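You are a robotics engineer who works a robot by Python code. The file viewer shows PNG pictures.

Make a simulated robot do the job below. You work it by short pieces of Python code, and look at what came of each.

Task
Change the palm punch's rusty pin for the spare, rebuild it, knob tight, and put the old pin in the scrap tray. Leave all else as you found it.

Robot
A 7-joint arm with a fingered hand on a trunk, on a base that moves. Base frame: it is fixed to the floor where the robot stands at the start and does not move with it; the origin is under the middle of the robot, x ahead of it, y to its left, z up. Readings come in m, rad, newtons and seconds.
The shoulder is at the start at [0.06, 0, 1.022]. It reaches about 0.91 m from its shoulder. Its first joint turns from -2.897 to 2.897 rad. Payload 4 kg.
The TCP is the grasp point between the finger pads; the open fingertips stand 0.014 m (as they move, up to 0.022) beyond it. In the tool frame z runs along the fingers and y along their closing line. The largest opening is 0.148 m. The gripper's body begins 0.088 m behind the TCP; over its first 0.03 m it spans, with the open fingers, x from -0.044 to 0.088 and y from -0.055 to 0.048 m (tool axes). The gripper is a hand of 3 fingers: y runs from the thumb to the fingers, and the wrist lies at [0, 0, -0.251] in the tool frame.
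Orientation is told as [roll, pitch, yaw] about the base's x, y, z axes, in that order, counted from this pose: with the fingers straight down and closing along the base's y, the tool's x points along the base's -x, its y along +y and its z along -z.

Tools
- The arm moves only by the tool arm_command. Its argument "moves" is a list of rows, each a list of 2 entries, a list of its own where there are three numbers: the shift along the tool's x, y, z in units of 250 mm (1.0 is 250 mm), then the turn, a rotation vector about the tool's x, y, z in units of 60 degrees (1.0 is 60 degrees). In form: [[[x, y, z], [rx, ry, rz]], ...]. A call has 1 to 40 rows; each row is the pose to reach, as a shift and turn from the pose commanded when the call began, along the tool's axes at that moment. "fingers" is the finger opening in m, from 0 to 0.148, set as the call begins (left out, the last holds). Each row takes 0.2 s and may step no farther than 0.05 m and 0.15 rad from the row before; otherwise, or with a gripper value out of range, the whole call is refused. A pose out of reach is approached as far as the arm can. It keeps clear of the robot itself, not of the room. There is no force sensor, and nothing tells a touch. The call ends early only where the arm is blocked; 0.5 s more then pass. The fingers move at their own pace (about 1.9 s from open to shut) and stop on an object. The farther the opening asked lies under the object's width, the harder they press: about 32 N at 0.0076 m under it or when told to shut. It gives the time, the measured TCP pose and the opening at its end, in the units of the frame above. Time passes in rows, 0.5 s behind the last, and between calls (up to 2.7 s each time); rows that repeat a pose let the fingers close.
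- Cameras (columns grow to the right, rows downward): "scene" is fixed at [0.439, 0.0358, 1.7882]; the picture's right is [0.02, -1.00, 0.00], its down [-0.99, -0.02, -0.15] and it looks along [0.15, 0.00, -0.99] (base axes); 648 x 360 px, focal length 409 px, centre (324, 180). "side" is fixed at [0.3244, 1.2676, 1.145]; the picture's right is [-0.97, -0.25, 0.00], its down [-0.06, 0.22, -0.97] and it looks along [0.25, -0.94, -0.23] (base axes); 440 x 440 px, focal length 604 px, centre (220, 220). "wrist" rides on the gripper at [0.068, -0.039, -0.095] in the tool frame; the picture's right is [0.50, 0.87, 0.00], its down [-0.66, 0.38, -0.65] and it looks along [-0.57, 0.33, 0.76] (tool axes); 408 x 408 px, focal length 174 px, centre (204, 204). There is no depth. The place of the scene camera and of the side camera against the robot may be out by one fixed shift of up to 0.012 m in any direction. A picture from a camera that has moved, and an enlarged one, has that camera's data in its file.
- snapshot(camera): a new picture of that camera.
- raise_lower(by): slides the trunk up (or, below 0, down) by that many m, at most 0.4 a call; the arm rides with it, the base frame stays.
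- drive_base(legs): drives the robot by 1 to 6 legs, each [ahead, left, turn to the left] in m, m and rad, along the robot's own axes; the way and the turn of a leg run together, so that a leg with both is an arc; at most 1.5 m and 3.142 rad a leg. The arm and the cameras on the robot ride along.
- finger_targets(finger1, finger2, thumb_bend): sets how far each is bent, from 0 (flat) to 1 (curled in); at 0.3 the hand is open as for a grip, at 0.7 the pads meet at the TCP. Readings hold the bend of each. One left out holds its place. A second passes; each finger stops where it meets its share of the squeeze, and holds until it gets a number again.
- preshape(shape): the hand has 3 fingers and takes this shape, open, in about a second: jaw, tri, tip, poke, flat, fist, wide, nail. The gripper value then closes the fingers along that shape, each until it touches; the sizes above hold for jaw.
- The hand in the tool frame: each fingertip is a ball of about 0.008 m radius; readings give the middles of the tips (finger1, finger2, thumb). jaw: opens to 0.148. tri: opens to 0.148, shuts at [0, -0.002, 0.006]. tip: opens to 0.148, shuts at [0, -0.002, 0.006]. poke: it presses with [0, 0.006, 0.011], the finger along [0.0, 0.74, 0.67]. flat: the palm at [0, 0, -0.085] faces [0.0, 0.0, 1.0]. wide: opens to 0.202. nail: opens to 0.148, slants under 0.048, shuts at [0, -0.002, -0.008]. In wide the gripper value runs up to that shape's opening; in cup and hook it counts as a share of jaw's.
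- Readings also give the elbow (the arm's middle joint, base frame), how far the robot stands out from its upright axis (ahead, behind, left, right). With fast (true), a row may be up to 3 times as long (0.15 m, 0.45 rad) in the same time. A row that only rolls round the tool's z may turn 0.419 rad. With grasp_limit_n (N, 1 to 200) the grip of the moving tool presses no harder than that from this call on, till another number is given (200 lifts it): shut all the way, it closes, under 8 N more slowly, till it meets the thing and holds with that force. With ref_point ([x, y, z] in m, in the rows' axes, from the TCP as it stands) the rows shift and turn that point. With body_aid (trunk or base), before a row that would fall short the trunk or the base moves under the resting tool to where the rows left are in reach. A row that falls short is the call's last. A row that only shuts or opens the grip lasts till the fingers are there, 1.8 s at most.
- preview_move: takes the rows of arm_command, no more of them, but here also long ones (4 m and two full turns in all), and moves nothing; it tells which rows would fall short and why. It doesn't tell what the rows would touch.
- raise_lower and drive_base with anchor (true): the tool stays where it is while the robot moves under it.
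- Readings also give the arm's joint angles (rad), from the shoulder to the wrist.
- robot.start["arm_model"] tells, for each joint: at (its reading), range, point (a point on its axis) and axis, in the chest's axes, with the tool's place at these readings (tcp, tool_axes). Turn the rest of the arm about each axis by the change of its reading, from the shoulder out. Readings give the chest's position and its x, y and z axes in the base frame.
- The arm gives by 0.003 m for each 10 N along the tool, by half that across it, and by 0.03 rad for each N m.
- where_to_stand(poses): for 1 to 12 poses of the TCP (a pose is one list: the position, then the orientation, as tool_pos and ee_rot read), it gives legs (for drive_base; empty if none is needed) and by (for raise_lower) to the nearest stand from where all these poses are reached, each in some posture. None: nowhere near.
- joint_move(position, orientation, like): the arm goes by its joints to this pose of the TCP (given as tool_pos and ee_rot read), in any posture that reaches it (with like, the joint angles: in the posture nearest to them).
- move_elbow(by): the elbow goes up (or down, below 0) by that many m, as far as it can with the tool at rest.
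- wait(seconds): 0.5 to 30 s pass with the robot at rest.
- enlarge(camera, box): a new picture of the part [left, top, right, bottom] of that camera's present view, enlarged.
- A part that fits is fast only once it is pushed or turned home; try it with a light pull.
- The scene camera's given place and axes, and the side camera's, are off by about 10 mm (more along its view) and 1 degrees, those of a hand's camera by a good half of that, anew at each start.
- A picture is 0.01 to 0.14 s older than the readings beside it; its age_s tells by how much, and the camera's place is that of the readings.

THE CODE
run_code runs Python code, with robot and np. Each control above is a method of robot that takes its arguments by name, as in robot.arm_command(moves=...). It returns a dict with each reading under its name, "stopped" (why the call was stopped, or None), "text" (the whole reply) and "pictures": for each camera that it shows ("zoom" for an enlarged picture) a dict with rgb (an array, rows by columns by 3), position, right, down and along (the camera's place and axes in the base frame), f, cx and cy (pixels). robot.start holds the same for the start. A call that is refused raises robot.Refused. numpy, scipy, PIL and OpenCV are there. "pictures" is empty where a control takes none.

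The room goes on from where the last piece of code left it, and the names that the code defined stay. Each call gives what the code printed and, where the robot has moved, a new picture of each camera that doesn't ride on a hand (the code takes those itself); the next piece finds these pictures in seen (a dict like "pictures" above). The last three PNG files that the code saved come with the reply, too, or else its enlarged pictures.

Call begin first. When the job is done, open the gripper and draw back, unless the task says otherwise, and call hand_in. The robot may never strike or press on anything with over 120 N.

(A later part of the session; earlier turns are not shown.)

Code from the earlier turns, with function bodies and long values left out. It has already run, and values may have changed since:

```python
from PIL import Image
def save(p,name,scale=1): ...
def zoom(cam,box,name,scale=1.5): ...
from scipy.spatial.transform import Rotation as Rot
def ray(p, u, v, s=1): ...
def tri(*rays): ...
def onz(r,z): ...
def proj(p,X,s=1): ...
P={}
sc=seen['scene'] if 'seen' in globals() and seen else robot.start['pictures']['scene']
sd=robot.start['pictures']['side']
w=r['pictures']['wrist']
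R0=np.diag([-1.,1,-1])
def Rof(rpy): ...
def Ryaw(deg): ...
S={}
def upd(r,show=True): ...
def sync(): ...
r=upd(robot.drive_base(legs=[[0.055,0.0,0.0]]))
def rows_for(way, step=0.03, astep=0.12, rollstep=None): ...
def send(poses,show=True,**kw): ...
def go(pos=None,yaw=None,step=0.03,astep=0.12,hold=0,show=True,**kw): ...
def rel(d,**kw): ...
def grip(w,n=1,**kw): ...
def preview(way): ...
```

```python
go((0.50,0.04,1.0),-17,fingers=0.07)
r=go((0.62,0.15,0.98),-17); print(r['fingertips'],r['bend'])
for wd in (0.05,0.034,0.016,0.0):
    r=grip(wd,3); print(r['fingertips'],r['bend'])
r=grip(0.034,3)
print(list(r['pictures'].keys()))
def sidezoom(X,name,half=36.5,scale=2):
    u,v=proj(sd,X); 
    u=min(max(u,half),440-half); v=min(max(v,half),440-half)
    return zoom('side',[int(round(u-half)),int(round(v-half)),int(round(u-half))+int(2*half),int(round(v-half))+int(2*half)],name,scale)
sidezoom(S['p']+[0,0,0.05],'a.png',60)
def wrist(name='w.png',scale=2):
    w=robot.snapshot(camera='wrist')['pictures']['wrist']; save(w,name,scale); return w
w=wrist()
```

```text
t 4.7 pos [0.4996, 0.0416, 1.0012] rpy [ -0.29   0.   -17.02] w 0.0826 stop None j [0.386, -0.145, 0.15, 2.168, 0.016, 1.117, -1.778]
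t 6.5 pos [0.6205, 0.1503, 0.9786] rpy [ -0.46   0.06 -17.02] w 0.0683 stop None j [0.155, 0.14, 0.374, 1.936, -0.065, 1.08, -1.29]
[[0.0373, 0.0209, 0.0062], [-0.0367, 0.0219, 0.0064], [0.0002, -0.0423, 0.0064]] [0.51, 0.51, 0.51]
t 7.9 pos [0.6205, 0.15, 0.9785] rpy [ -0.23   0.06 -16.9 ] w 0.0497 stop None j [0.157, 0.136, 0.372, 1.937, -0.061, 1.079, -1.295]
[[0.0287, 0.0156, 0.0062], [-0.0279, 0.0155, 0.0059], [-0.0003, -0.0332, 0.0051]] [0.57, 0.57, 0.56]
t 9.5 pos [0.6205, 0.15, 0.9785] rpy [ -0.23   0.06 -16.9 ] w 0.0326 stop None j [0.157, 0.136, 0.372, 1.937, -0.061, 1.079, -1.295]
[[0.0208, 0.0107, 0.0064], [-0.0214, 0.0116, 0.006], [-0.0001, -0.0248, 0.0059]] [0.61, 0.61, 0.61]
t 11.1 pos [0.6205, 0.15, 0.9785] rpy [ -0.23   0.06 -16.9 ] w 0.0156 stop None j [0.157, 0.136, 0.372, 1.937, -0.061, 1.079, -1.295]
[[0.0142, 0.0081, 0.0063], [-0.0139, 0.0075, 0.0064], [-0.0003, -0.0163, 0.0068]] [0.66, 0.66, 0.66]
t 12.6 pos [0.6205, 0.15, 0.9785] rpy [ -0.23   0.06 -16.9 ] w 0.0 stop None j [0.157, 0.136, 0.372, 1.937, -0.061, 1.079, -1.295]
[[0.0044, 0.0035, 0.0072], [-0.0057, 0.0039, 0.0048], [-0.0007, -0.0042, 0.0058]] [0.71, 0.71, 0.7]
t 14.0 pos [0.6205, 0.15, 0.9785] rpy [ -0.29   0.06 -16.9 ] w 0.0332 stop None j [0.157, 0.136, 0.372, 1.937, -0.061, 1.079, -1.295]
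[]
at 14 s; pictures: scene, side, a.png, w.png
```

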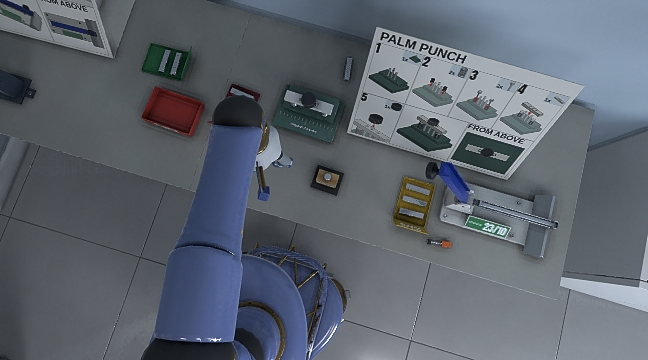

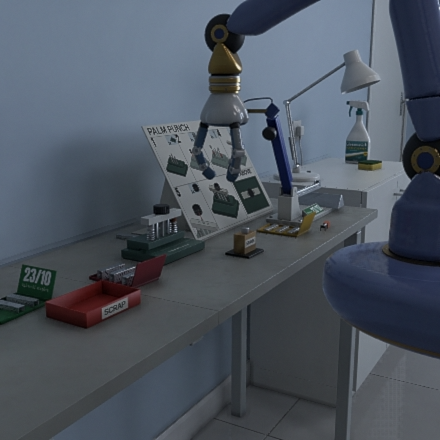

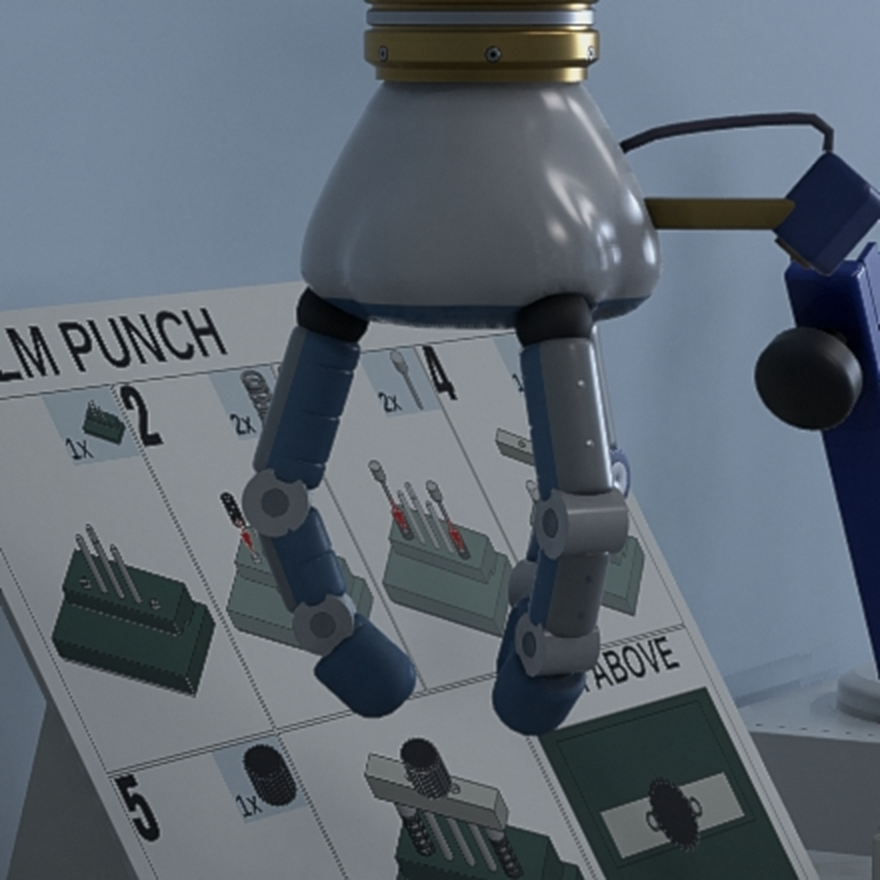

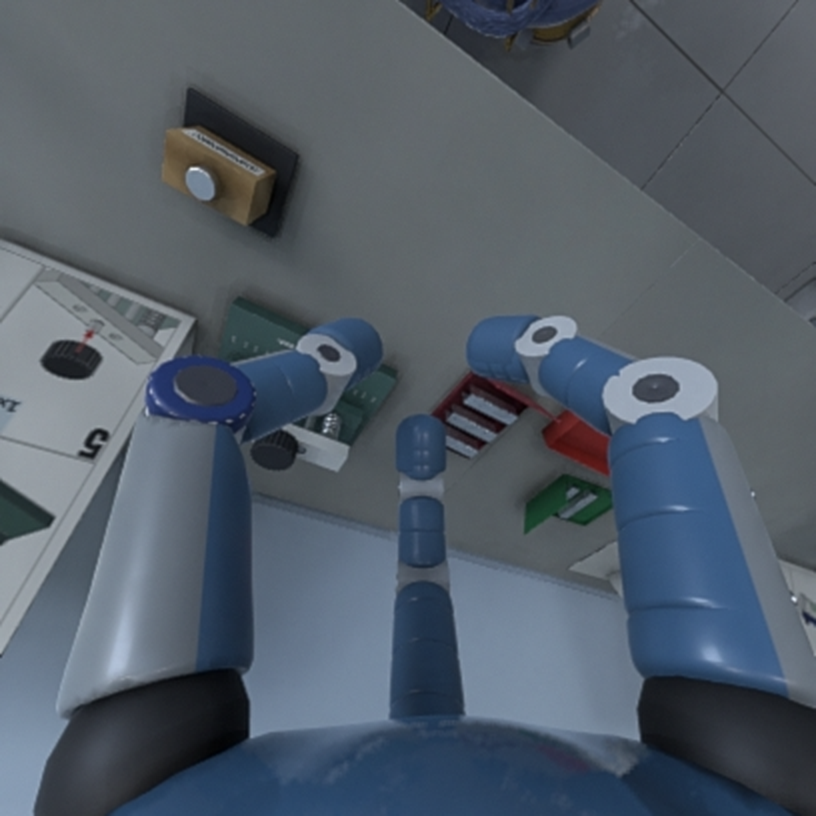

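```python
ims=[]
for sh in ('tri','tip','nail','jaw'):
    r=upd(robot.preshape(shape=sh))
    r=grip(0.016,4); print(sh,r['fingertips'],r['bend'])
    z=sidezoom(S['p']+[0,0,0.03],'tmp.png',45,1); ims.append(z['rgb'])
import os; os.remove('tmp.png')
Image.fromarray(np.vstack([np.hstack(ims[:2]),np.hstack(ims[2:])])).save('a.png')
```

```text
t 14.9 pos [0.6205, 0.15, 0.9785] rpy [ -0.29   0.06 -16.9 ] w 0.1384 stop None j [0.157, 0.136, 0.372, 1.937, -0.061, 1.079, -1.295]
t 18.4 pos [0.6205, 0.15, 0.9785] rpy [ -0.29   0.06 -16.9 ] w 0.0168 stop None j [0.157, 0.136, 0.372, 1.937, -0.061, 1.079, -1.295]
tri [[0.0123, 0.0063, 0.0058], [-0.014, 0.0077, 0.0068], [-0.0005, -0.0156, 0.0062]] [0.66, 0.66, 0.65]
t 19.3 pos [0.6205, 0.15, 0.9785] rpy [ -0.29   0.06 -16.9 ] w 0.1365 stop None j [0.157, 0.136, 0.372, 1.937, -0.061, 1.079, -1.295]
t 22.7 pos [0.6205, 0.15, 0.9785] rpy [ -0.29   0.06 -16.9 ] w 0.0146 stop None j [0.157, 0.136, 0.372, 1.937, -0.061, 1.079, -1.295]
tip [[0.0126, 0.0077, 0.006], [-0.0128, 0.009, 0.0056], [0.0005, -0.0154, 0.0063]] [0.66, 0.66, 0.66]
t 23.6 pos [0.6205, 0.15, 0.9785] rpy [ -0.29   0.06 -16.9 ] w 0.1401 stop None j [0.157, 0.136, 0.372, 1.937, -0.061, 1.079, -1.295]
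t 27.1 pos [0.6205, 0.15, 0.9785] rpy [ -0.23   0.06 -16.9 ] w 0.0163 stop None j [0.157, 0.136, 0.372, 1.937, -0.061, 1.079, -1.295]
nail [[0.0136, 0.0079, -0.0079], [-0.0132, 0.0082, -0.0082], [0.0, -0.0166, -0.0086]] [0.71, 0.71, 0.59]
t 28.0 pos [0.6205, 0.15, 0.9785] rpy [ -0.29   0.06 -16.9 ] w 0.1451 stop None j [0.157, 0.136, 0.372, 1.937, -0.061, 1.079, -1.295]
t 31.2 pos [0.6205, 0.15, 0.9785] rpy [ -0.29   0.06 -16.9 ] w 0.0154 stop None j [0.157, 0.136, 0.372, 1.937, -0.061, 1.079, -1.295]
jaw [[0.013, 0.0071, 0.0064], [-0.0131, 0.0075, 0.0062], [-0.0004, -0.0162, 0.0065]] [0.66, 0.66, 0.66]
at 31 s; pictures: scene, side, a.png
```

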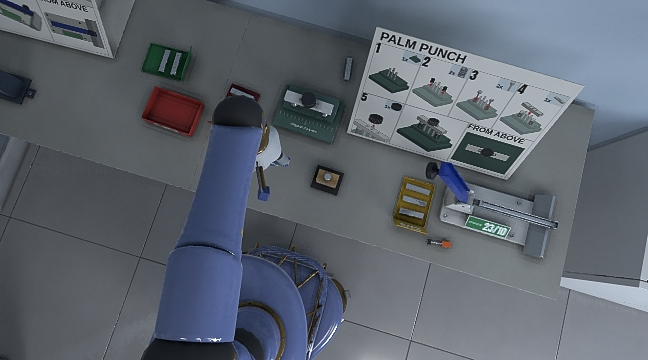

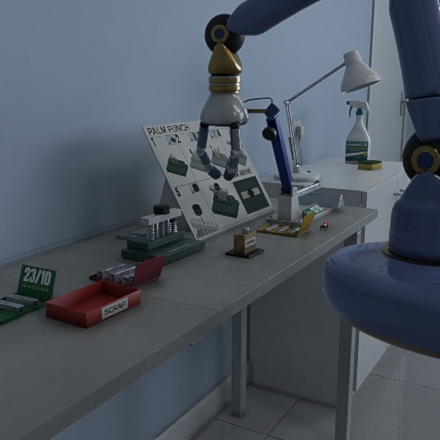

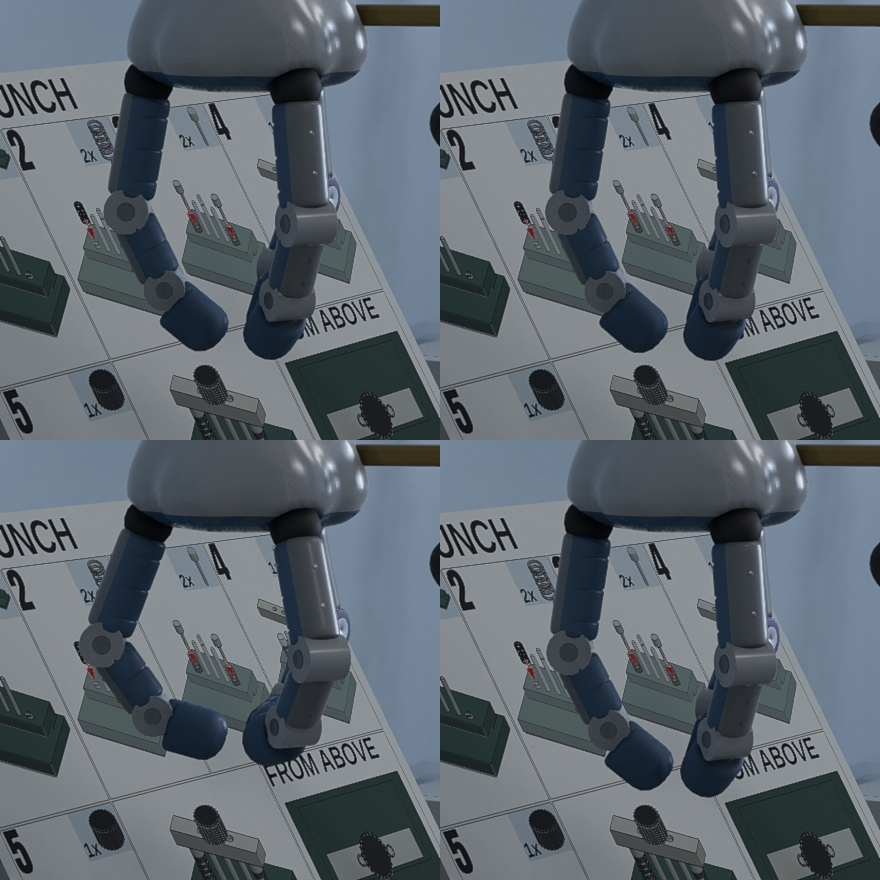

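```python
go((0.70,0.10,0.98),-17,fingers=0.07)
r=go((0.7636,0.0787,0.95),-17,hold=2)
def wz(box,name,scale=2):
    z=zoom('wrist',box,name,scale); z['tp']=S['p'].copy(); z['tR']=S['R'].copy(); z['cp']=S['Pc'].copy(); z['cR']=S['Rc'].copy(); z['tips']=np.array(S['r']['fingertips']); return z
V={}
V[0]=wz([102,60,306,264],'a.png',2.5)
print({k:v for k,v in V[0].items() if k!='rgb'})
sidezoom((0.7636,0.0787,0.9),'b.png',55)
```

```text
t 32.5 pos [0.6987, 0.0998, 0.9806] rpy [ -0.17   0.06 -16.9 ] w 0.0695 stop None j [0.164, 0.382, 0.332, 1.604, -0.134, 1.182, -1.339]
t 33.5 pos [0.7618, 0.0803, 0.9518] rpy [ -0.34   0.11 -16.9 ] w 0.0696 stop None j [0.122, 0.602, 0.307, 1.349, -0.188, 1.22, -1.337]
{'position': array([0.6861, 0.0641, 1.0455]), 'right': array([-0.2257,  0.9742, -0.0056]), 'down': array([0.7377, 0.1746, 0.6521]), 'along': array([ 0.6363,  0.1431, -0.7582]), 'f': 349.1, 'cx': 204.0, 'cy': 288.0, 'age_s': 0.089, 'tp': array([0.7618, 0.0803, 0.9518]), 'tR': array([[-0.9568,  0.2907, -0.0037],
       [ 0.2907,  0.9568, -0.0052],
       [ 0.002 , -0.006 , -1.    ]]), 'cp': array([0.7636, 0.0787, 0.95  ]), 'cR': array([[-0.9563,  0.2924, -0.    ],
       [ 0.2924,  0.9563,  0.    ],
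       [-0.    , -0.    , -1.    ]]), 'tips': array([[ 0.0369,  0.0207,  0.0062],
       [-0.0366,  0.0215,  0.006 ],
       [ 0.0001, -0.0431,  0.0063]])}
at 34 s; pictures: scene, side, a.png, b.png
```

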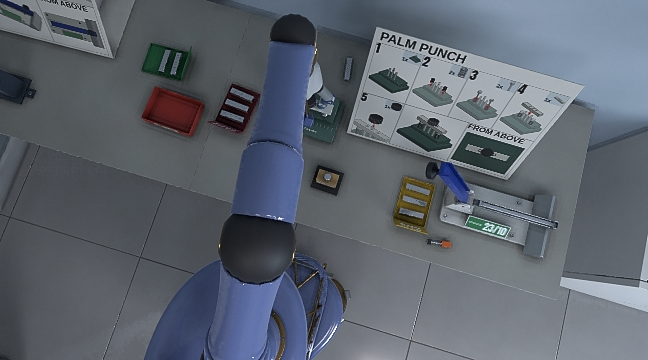

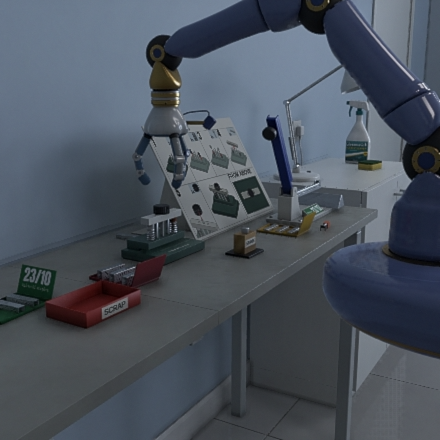

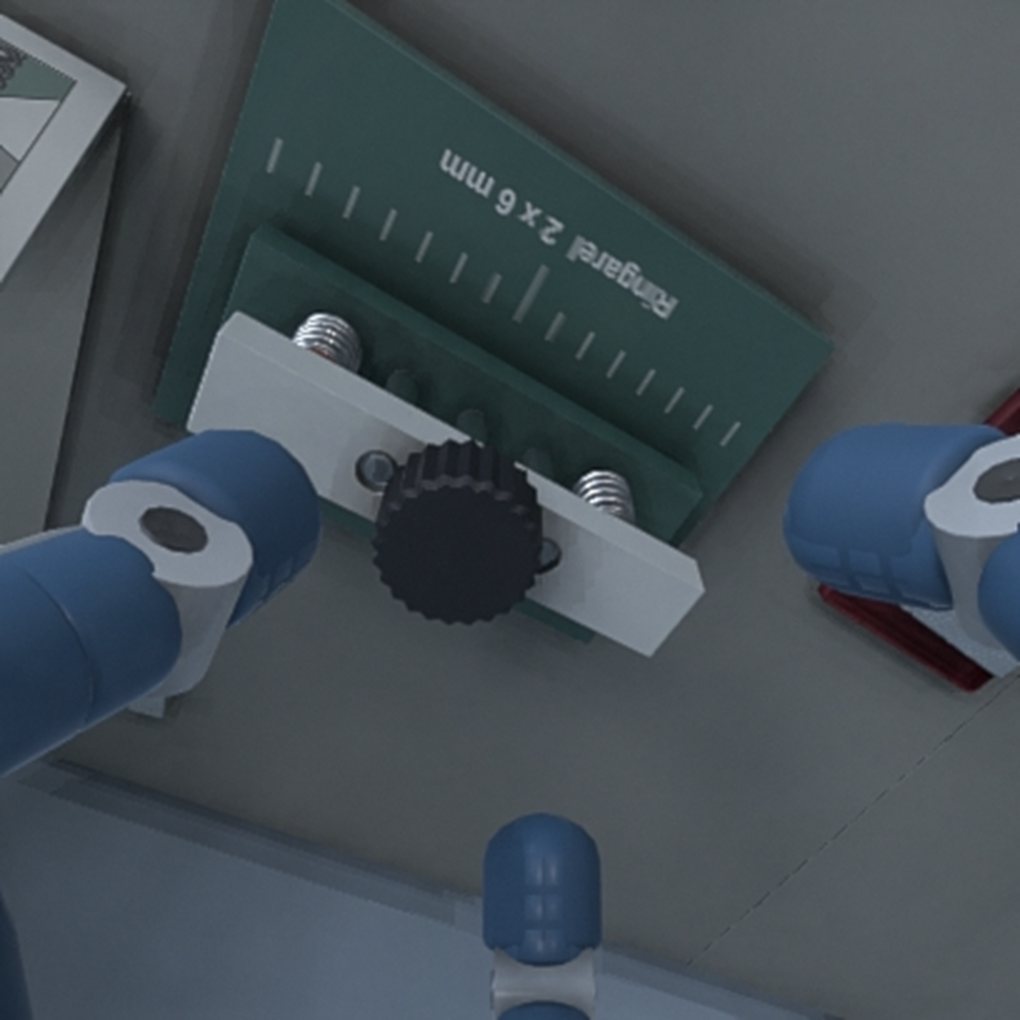

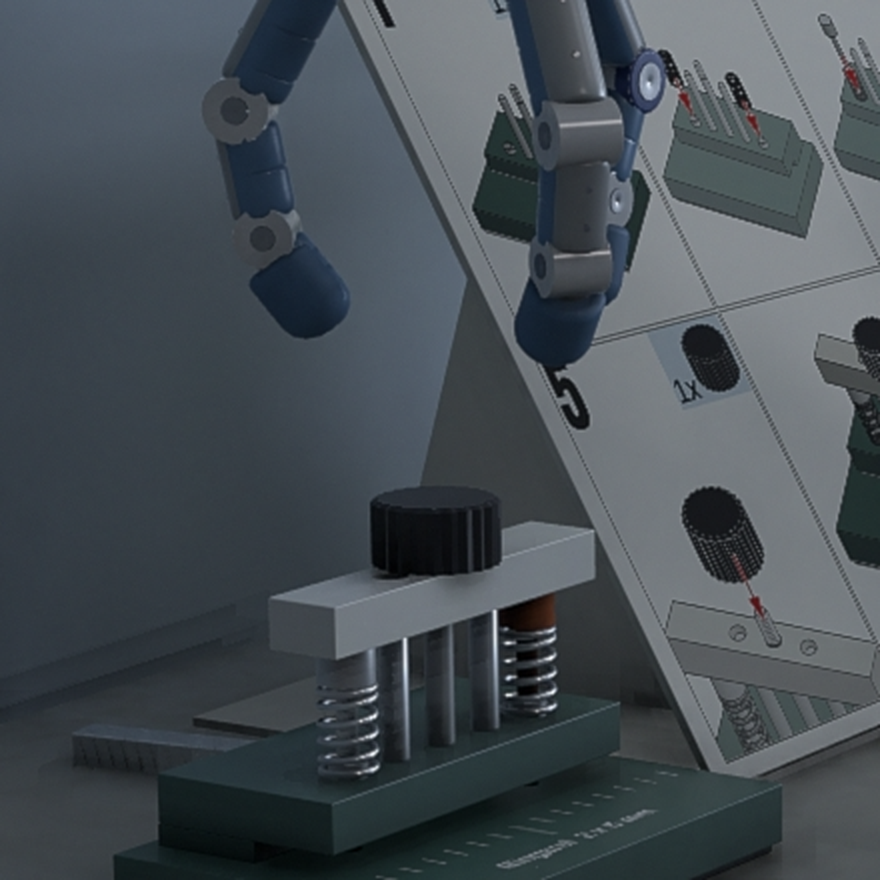

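```python
r=upd(robot.wait(seconds=1.5))
def goyaw(y0,y1,pos=None,stepdeg=15,**kw):
    n=max(1,int(np.ceil(abs(y1-y0)/stepdeg))); p0=S['Pc'].copy(); p1=p0 if pos is None else np.array(pos,float)
    poses=[(p0+(p1-p0)*i/n,Ryaw(y0+(y1-y0)*i/n)) for i in range(1,n+1)]
    return send(poses+[poses[-1]]*2,**kw)
box=[92,40,316,264]
V[0]=wz(box,'v0.png',2.5)
goyaw(-17,-77); V[1]=wz(box,'v1.png',2.5)
goyaw(-77,-137); V[2]=wz(box,'v2.png',2.5)
```

```text
t 35.0 pos [0.7618, 0.0801, 0.9518] rpy [ -0.34   0.   -16.9 ] w 0.0696 stop None j [0.124, 0.6, 0.307, 1.353, -0.188, 1.216, -1.337]
t 36.5 pos [0.7643, 0.0802, 0.9505] rpy [  0.    -0.17 -77.01] w 0.0696 stop None j [-0.014, 0.588, 0.091, 1.349, -0.056, 1.206, -0.377]
t 37.8 pos [0.762, 0.0787, 0.9506] rpy [   0.     -0.06 -137.11] w 0.0696 stop None j [-0.15, 0.592, -0.124, 1.342, 0.073, 1.215, 0.581]
at 38 s; pictures: scene, side, v0.png, v1.png, v2.png
```

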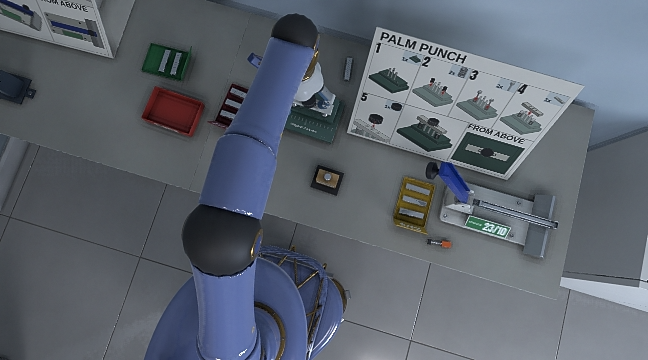

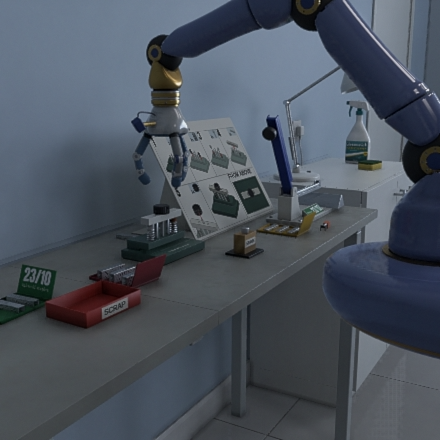

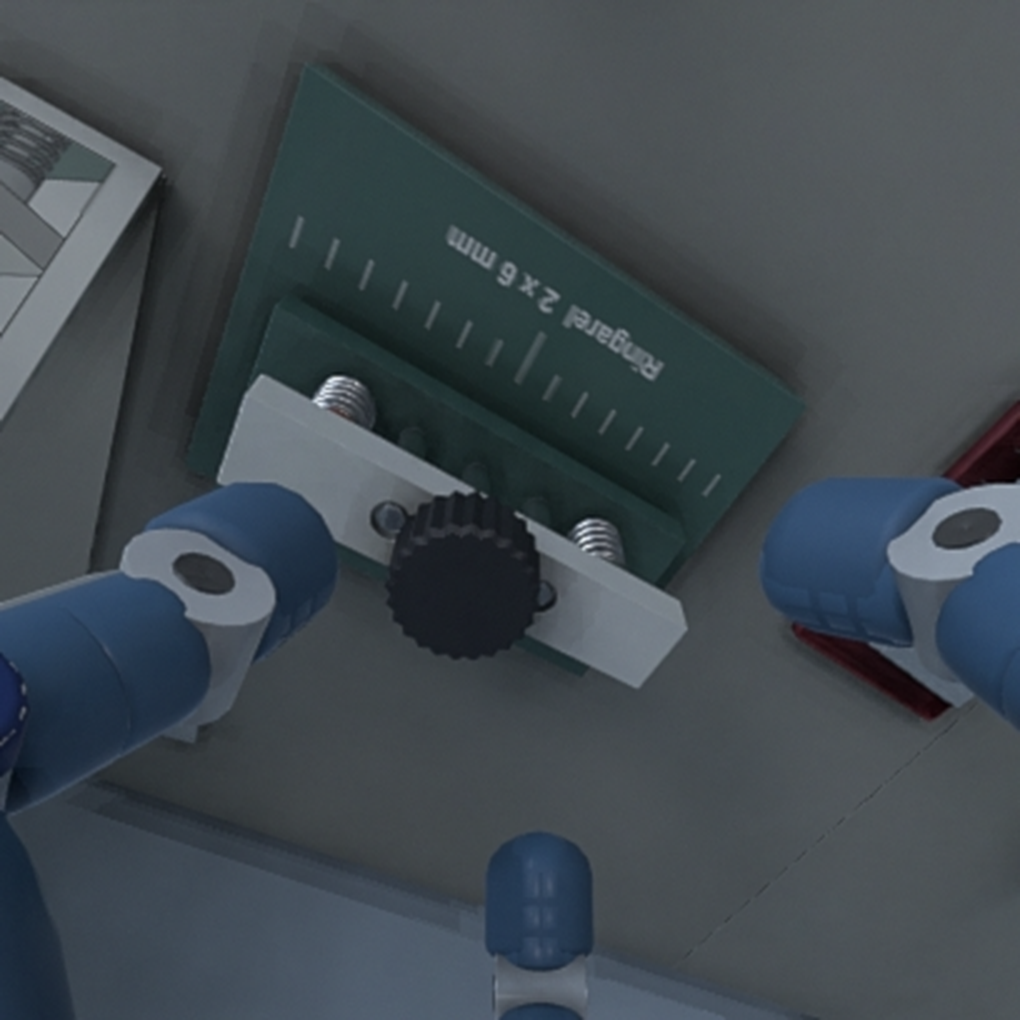

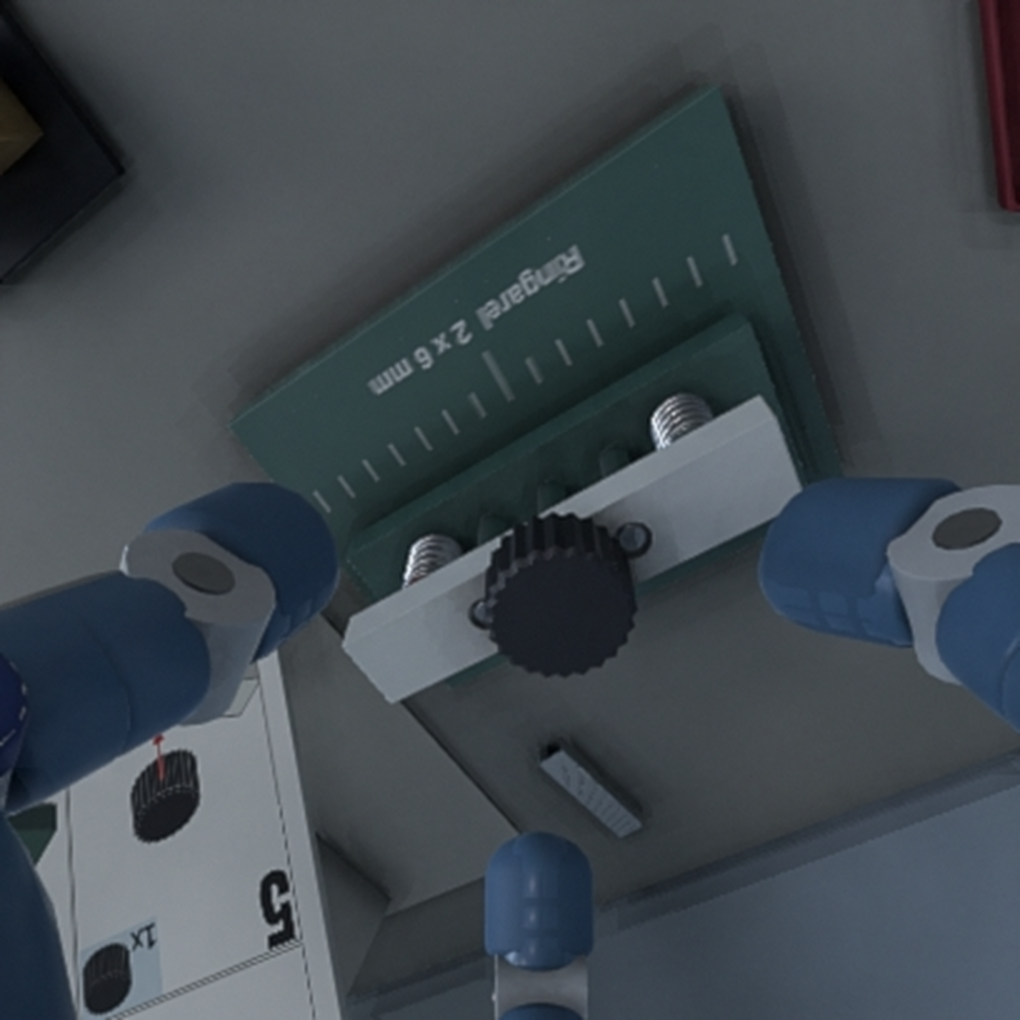

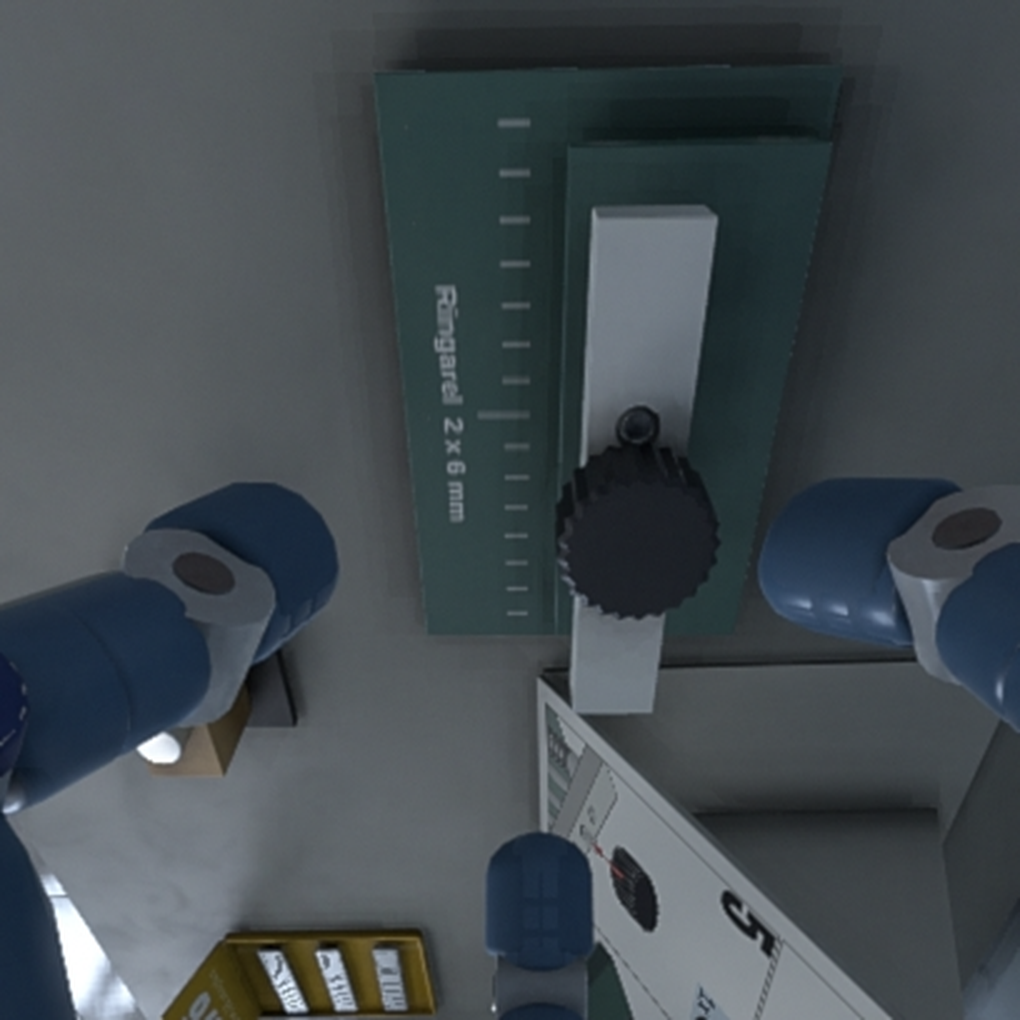

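```python
goyaw(-137,-197); V[3]=wz(box,'v3.png',2.5)
goyaw(-197,-257); V[4]=wz(box,'v4.png',2.5)
goyaw(-257,-197,pos=(0.76,0.10,0.95))
goyaw(-197,13,pos=(0.755,0.095,0.925)); V[5]=wz(box,'v5.png',2.5)
```

```text
t 39.4 pos [0.7631, 0.0802, 0.9489] rpy [  0.06   0.11 162.78] w 0.0696 stop None j [-0.29, 0.607, -0.34, 1.349, 0.204, 1.216, 1.546]
t 40.7 pos [0.7639, 0.0785, 0.9511] rpy [  0.     0.06 102.85] w 0.0696 stop None j [-0.419, 0.648, -0.557, 1.346, 0.344, 1.244, 2.499]
Traceback (most recent call last):
  File "code13", line 4, in <module>
    goyaw(-257,-197,pos=(0.76,0.10,0.95))
    ~~~~~^^^^^^^^^^^^^^^^^^^^^^^^^^^^^^^^
  File "code12", line 6, in goyaw
    return send(poses+[poses[-1]]*2,**kw)
  File "code8", line 21, in send
    r=upd(robot.arm_command(moves=mv,**kw),show)
          ~~~~~~~~~~~~~~~~~^^^^^^^^^^^^^^^
Refused: row 1 steps farther than a row can; nothing moved
at 41 s; pictures: scene, side, v3.png, v4.png
```

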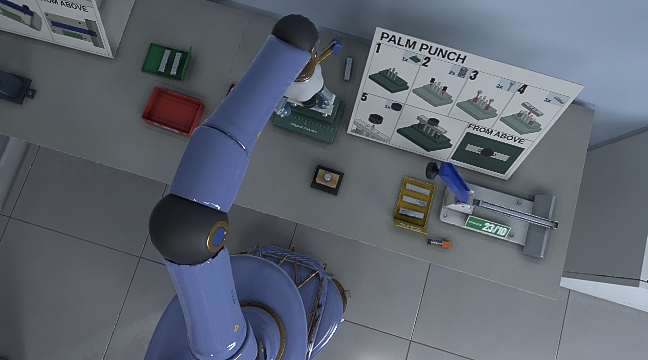

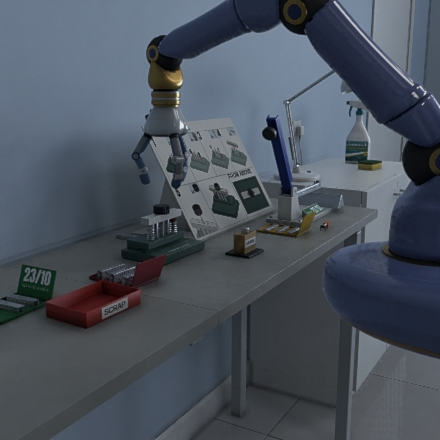

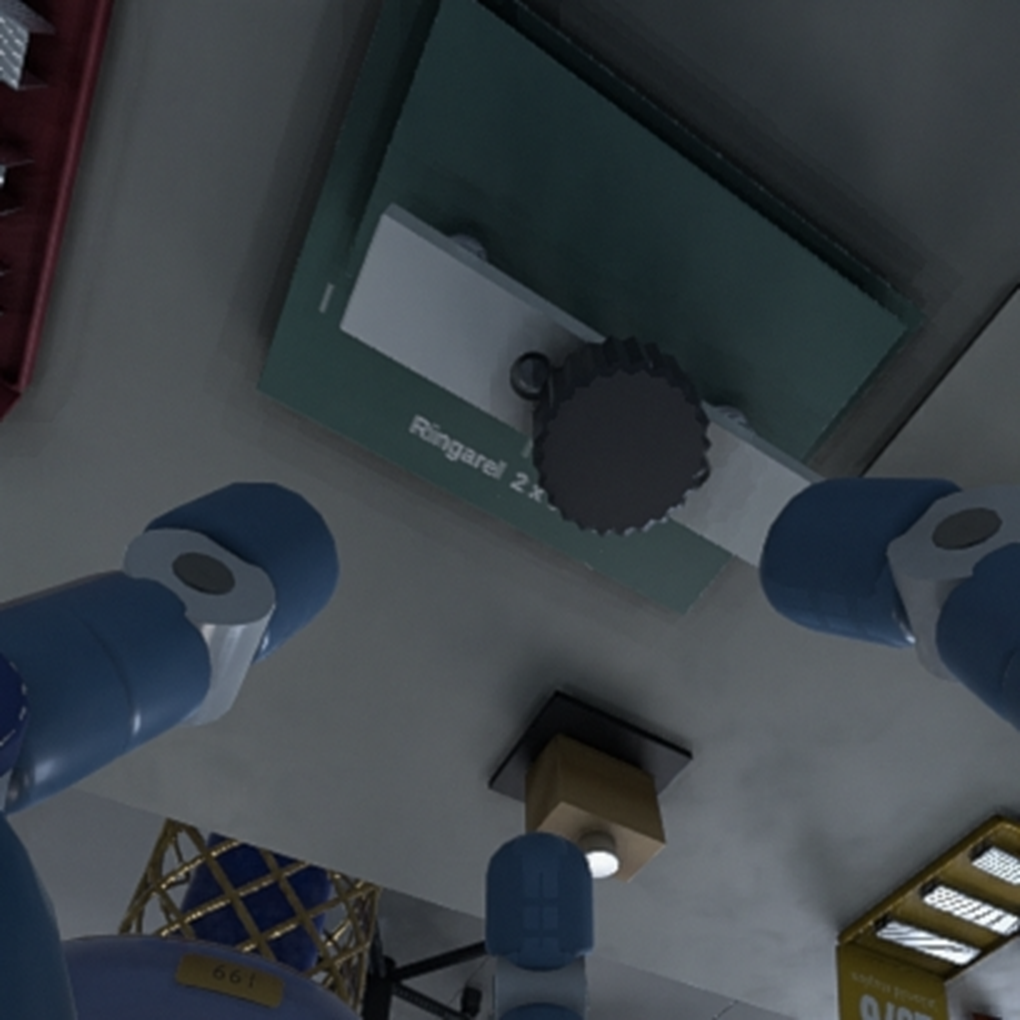

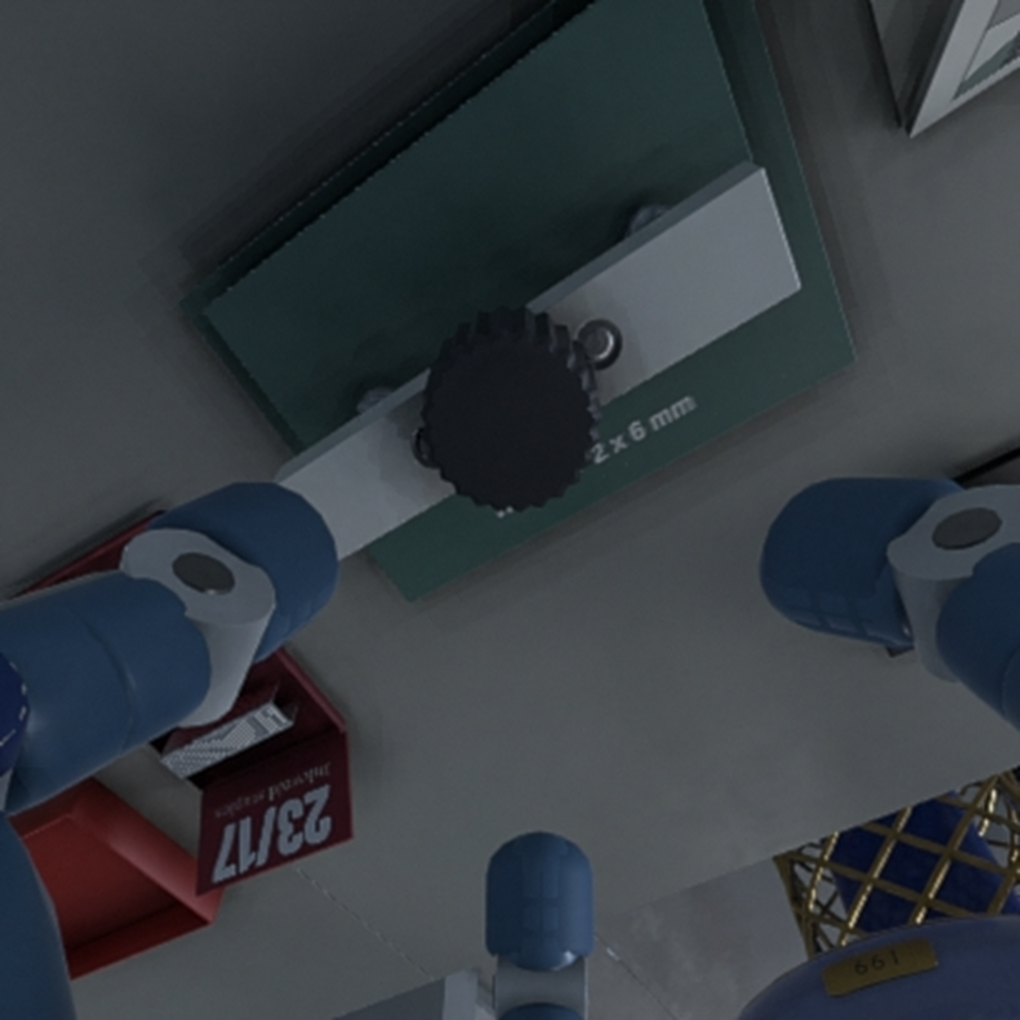

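```python
from scipy.optimize import least_squares
obs={0:{'barFR':(247,393),'barBR':(217,481),'barFL':(687,628),'barBL':(638,688),'barFRb':(261,375),'barFLb':(680,602),'baseFR':(305,67),'baseFL':(803,408),'deckFR':(276,306),'deckFL':(684,537),'deckBL':(583,676),'knob':(464,589),'tickM':(530,357),'holeR':(389,519),'tickR':(297,232),'tickL':(711,485)},
1:{'barFR':(343,645),'barBR':(391,702),'barFL':(774,413),'barFLb':(760,395),'barFRb':(351,619),'baseFR':(232,427),'baseFL':(720,88),'knob':(561,607),'tickM':(498,376),'tickR':(321,502),'tickL':(730,249),'holeL':(633,538)},
2:{'barFL':(594,222),'barBL':(717,217),'barFR':(575,713),'barBR':(652,712),'barFLb':(593,207),'baseFL':(376,74),'baseFR':(428,634),'deckFL':(568,148),'deckBL':(831,142),'knob':(638,545),'tickM':(504,414),'tickL':(514,123),'tickR':(517,613),'holeL':(638,426)},
3:{'barBL':(385,213),'barFL':(340,327),'baseFL':(259,386),'baseFR':(684,615),'knob':(621,452),'tickL':(326,298),'holeL':(532,375)},
4:{'barBR':(764,169),'barFR':(801,287),'baseFR':(855,361),'baseFL':(411,602),'deckBL':(203,313),'knob':(509,428),'holeR':(599,343)}}
def camR(p): return np.array([p['right'],p['down'],p['along']]).T
# nominal mount
ms=[(V[i]['tR'].T@(V[i]['position']-V[i]['tp']), V[i]['tR'].T@camR(V[i])) for i in V]
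for m in ms: print(m[0],Rot.from_matrix(m[1]).as_rotvec())
t_nom=np.mean([m[0] for m in ms],0); R_nom=Rot.from_matrix([m[1] for m in ms]).mean().as_matrix()
def mkcam(p,tp,tR,x):
    q=dict(p); Rc=tR@R_nom@Rot.from_rotvec(x[3:6]).as_matrix()
    q['position']=tp+tR@(t_nom+x[:3]); q['right'],q['down'],q['along']=Rc.T; return q
names=sorted({k for o in obs.values() for k in o})
X0=np.array([tri(*[ray(V[i],*obs[i][k],2.5) for i in obs if k in obs[i]])[0] for k in names])
def res(x):
    out=[x[:3]/0.005,x[3:6]/0.012]; X=x[6:6+3*len(names)].reshape(-1,3); D=x[6+3*len(names):].reshape(-1,6)
    for j,i in enumerate(obs):
        q=mkcam(V[i],V[i]['tp']+D[j,:3],Rot.from_rotvec(D[j,3:]).as_matrix()@V[i]['tR'],x)
        out+= [D[j,:3]/0.0006,D[j,3:]/0.0012]
        for k,uv in obs[i].items(): out.append((proj(q,X[names.index(k)],2.5)-uv)/1.5)
    return np.concatenate(out)
sol=least_squares(res,np.r_[np.zeros(6),X0.ravel(),np.zeros(6*len(obs))],loss='soft_l1',x_scale=0.001)
x=sol.x; CAL=x[:6].copy(); print('cal',CAL,'rms',np.sqrt(np.mean(sol.fun**2)))
W={k:x[6+3*i:9+3*i] for i,k in enumerate(names)}
for k in W: print(k,W[k], (W[k]-P[k]) if k in P else '')
print(x[6+3*len(names):].reshape(-1,6))
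print('sd',np.sqrt(np.diag(np.linalg.inv(sol.jac.T@sol.jac)))[:9])
```

```text
[ 0.0681 -0.038  -0.0934] [-0.6466 -0.3751  1.0016]
[ 0.0678 -0.0404 -0.0937] [-0.645  -0.3708  1.0003]
[ 0.0688 -0.0388 -0.0943] [-0.6421 -0.3753  0.999 ]
[ 0.0668 -0.0384 -0.0969] [-0.6452 -0.3729  1.0022]
[ 0.0671 -0.0387 -0.0942] [-0.6442 -0.3758  1.0011]
cal [-0.0016 -0.0043 -0.0001 -0.0055 -0.0078 -0.0037] rms 0.5104681643250742
barBL [0.811  0.1217 0.864 ] [ 0.0208 -0.0089 -0.0021]
barBR [0.7766 0.005  0.8632] [ 0.0204 -0.0162 -0.0025]
barFL [0.7889 0.1282 0.8637] [ 0.0194 -0.009  -0.0024]
barFLb [0.7893 0.1283 0.85  ] [ 0.0196 -0.0092 -0.0026]
barFR [0.755  0.0114 0.8627] [ 0.0188 -0.0158 -0.003 ]
barFRb [0.7551 0.0114 0.8491] [ 0.0192 -0.0161 -0.003 ]
baseFL [0.747  0.1622 0.7897] 
baseFR [0.7003 0.0065 0.79  ] 
deckBL [0.847  0.1188 0.8107] [ 0.0228 -0.0087 -0.0049]
deckFL [0.7879 0.1357 0.8089] [ 0.0193 -0.0093 -0.0074]
deckFR [0.6889 0.0566 1.037 ] [-0.0426  0.0346  0.2215]
holeL [0.7889 0.0874 0.8633] 
holeR [0.7772 0.0461 0.8627] 
knob [0.7828 0.0673 0.879 ] 
tickL [0.7763 0.1433 0.7914] 
tickM [0.7522 0.0757 0.7898] 
tickR [0.7354 0.0062 0.7913] 
[[ 0.0001  0.0002 -0.      0.0002 -0.0002 -0.0001]
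 [-0.0007 -0.0006  0.0002 -0.0001  0.0005 -0.0001]
 [ 0.001   0.0003  0.0001 -0.0002 -0.0002 -0.0003]
 [-0.0002 -0.0001  0.0002 -0.0001 -0.      0.0005]
 [ 0.0001  0.0001 -0.0007  0.0001 -0.     -0.0001]]
code14:30: RuntimeWarning: invalid value encountered in sqrt
  print('sd',np.sqrt(np.diag(np.linalg.inv(sol.jac.T@sol.jac)))[:9])
sd [0.0048 0.0033 0.005  0.0046 0.0091 0.0104 0.0035 0.0032 0.0141]
at 41 s; pictures: none, as the robot has not moved
```

```python
S['yaw']=-257
def turn(y1,stepdeg=15,hold=2,dz=0,**kw):
    y0=S['yaw']; n=max(1,int(np.ceil(abs(y1-y0)/stepdeg))); p0=S['Pc'].copy()
    poses=[(p0+np.array([0,0,dz*i/n]),Ryaw(y0+(y1-y0)*i/n)) for i in range(1,n+1)]
    r=send(poses+[poses[-1]]*hold,**kw); S['yaw']=y1; return r
turn(-17,20)
go((0.76,0.115,0.935),hold=2); V[5]=wz(box,'v5.png',2.5)
go((0.76,0.045,0.96),hold=2); V[6]=wz(box,'v6.png',2.5)
go((0.7828,0.0673,0.92),hold=2); V[7]=wz(box,'v7.png',2.5)
```

```text
t 43.6 pos [0.7636, 0.0788, 0.9515] rpy [  0.06   0.   -17.02] w 0.0696 stop None j [0.134, 0.606, 0.319, 1.347, -0.19, 1.218, -1.339]
t 44.5 pos [0.76, 0.1154, 0.9368] rpy [  0.     0.   -17.07] w 0.0696 stop None j [0.079, 0.59, 0.325, 1.421, -0.194, 1.161, -1.26]
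t 45.6 pos [0.7591, 0.0457, 0.96] rpy [  0.11   0.06 -17.07] w 0.0696 stop None j [0.19, 0.606, 0.312, 1.312, -0.182, 1.25, -1.405]
t 46.6 pos [0.7827, 0.0684, 0.9195] rpy [  0.     0.06 -17.07] w 0.0696 stop None j [0.126, 0.698, 0.304, 1.279, -0.206, 1.196, -1.347]
at 47 s; pictures: scene, side, v5.png, v6.png, v7.png
```

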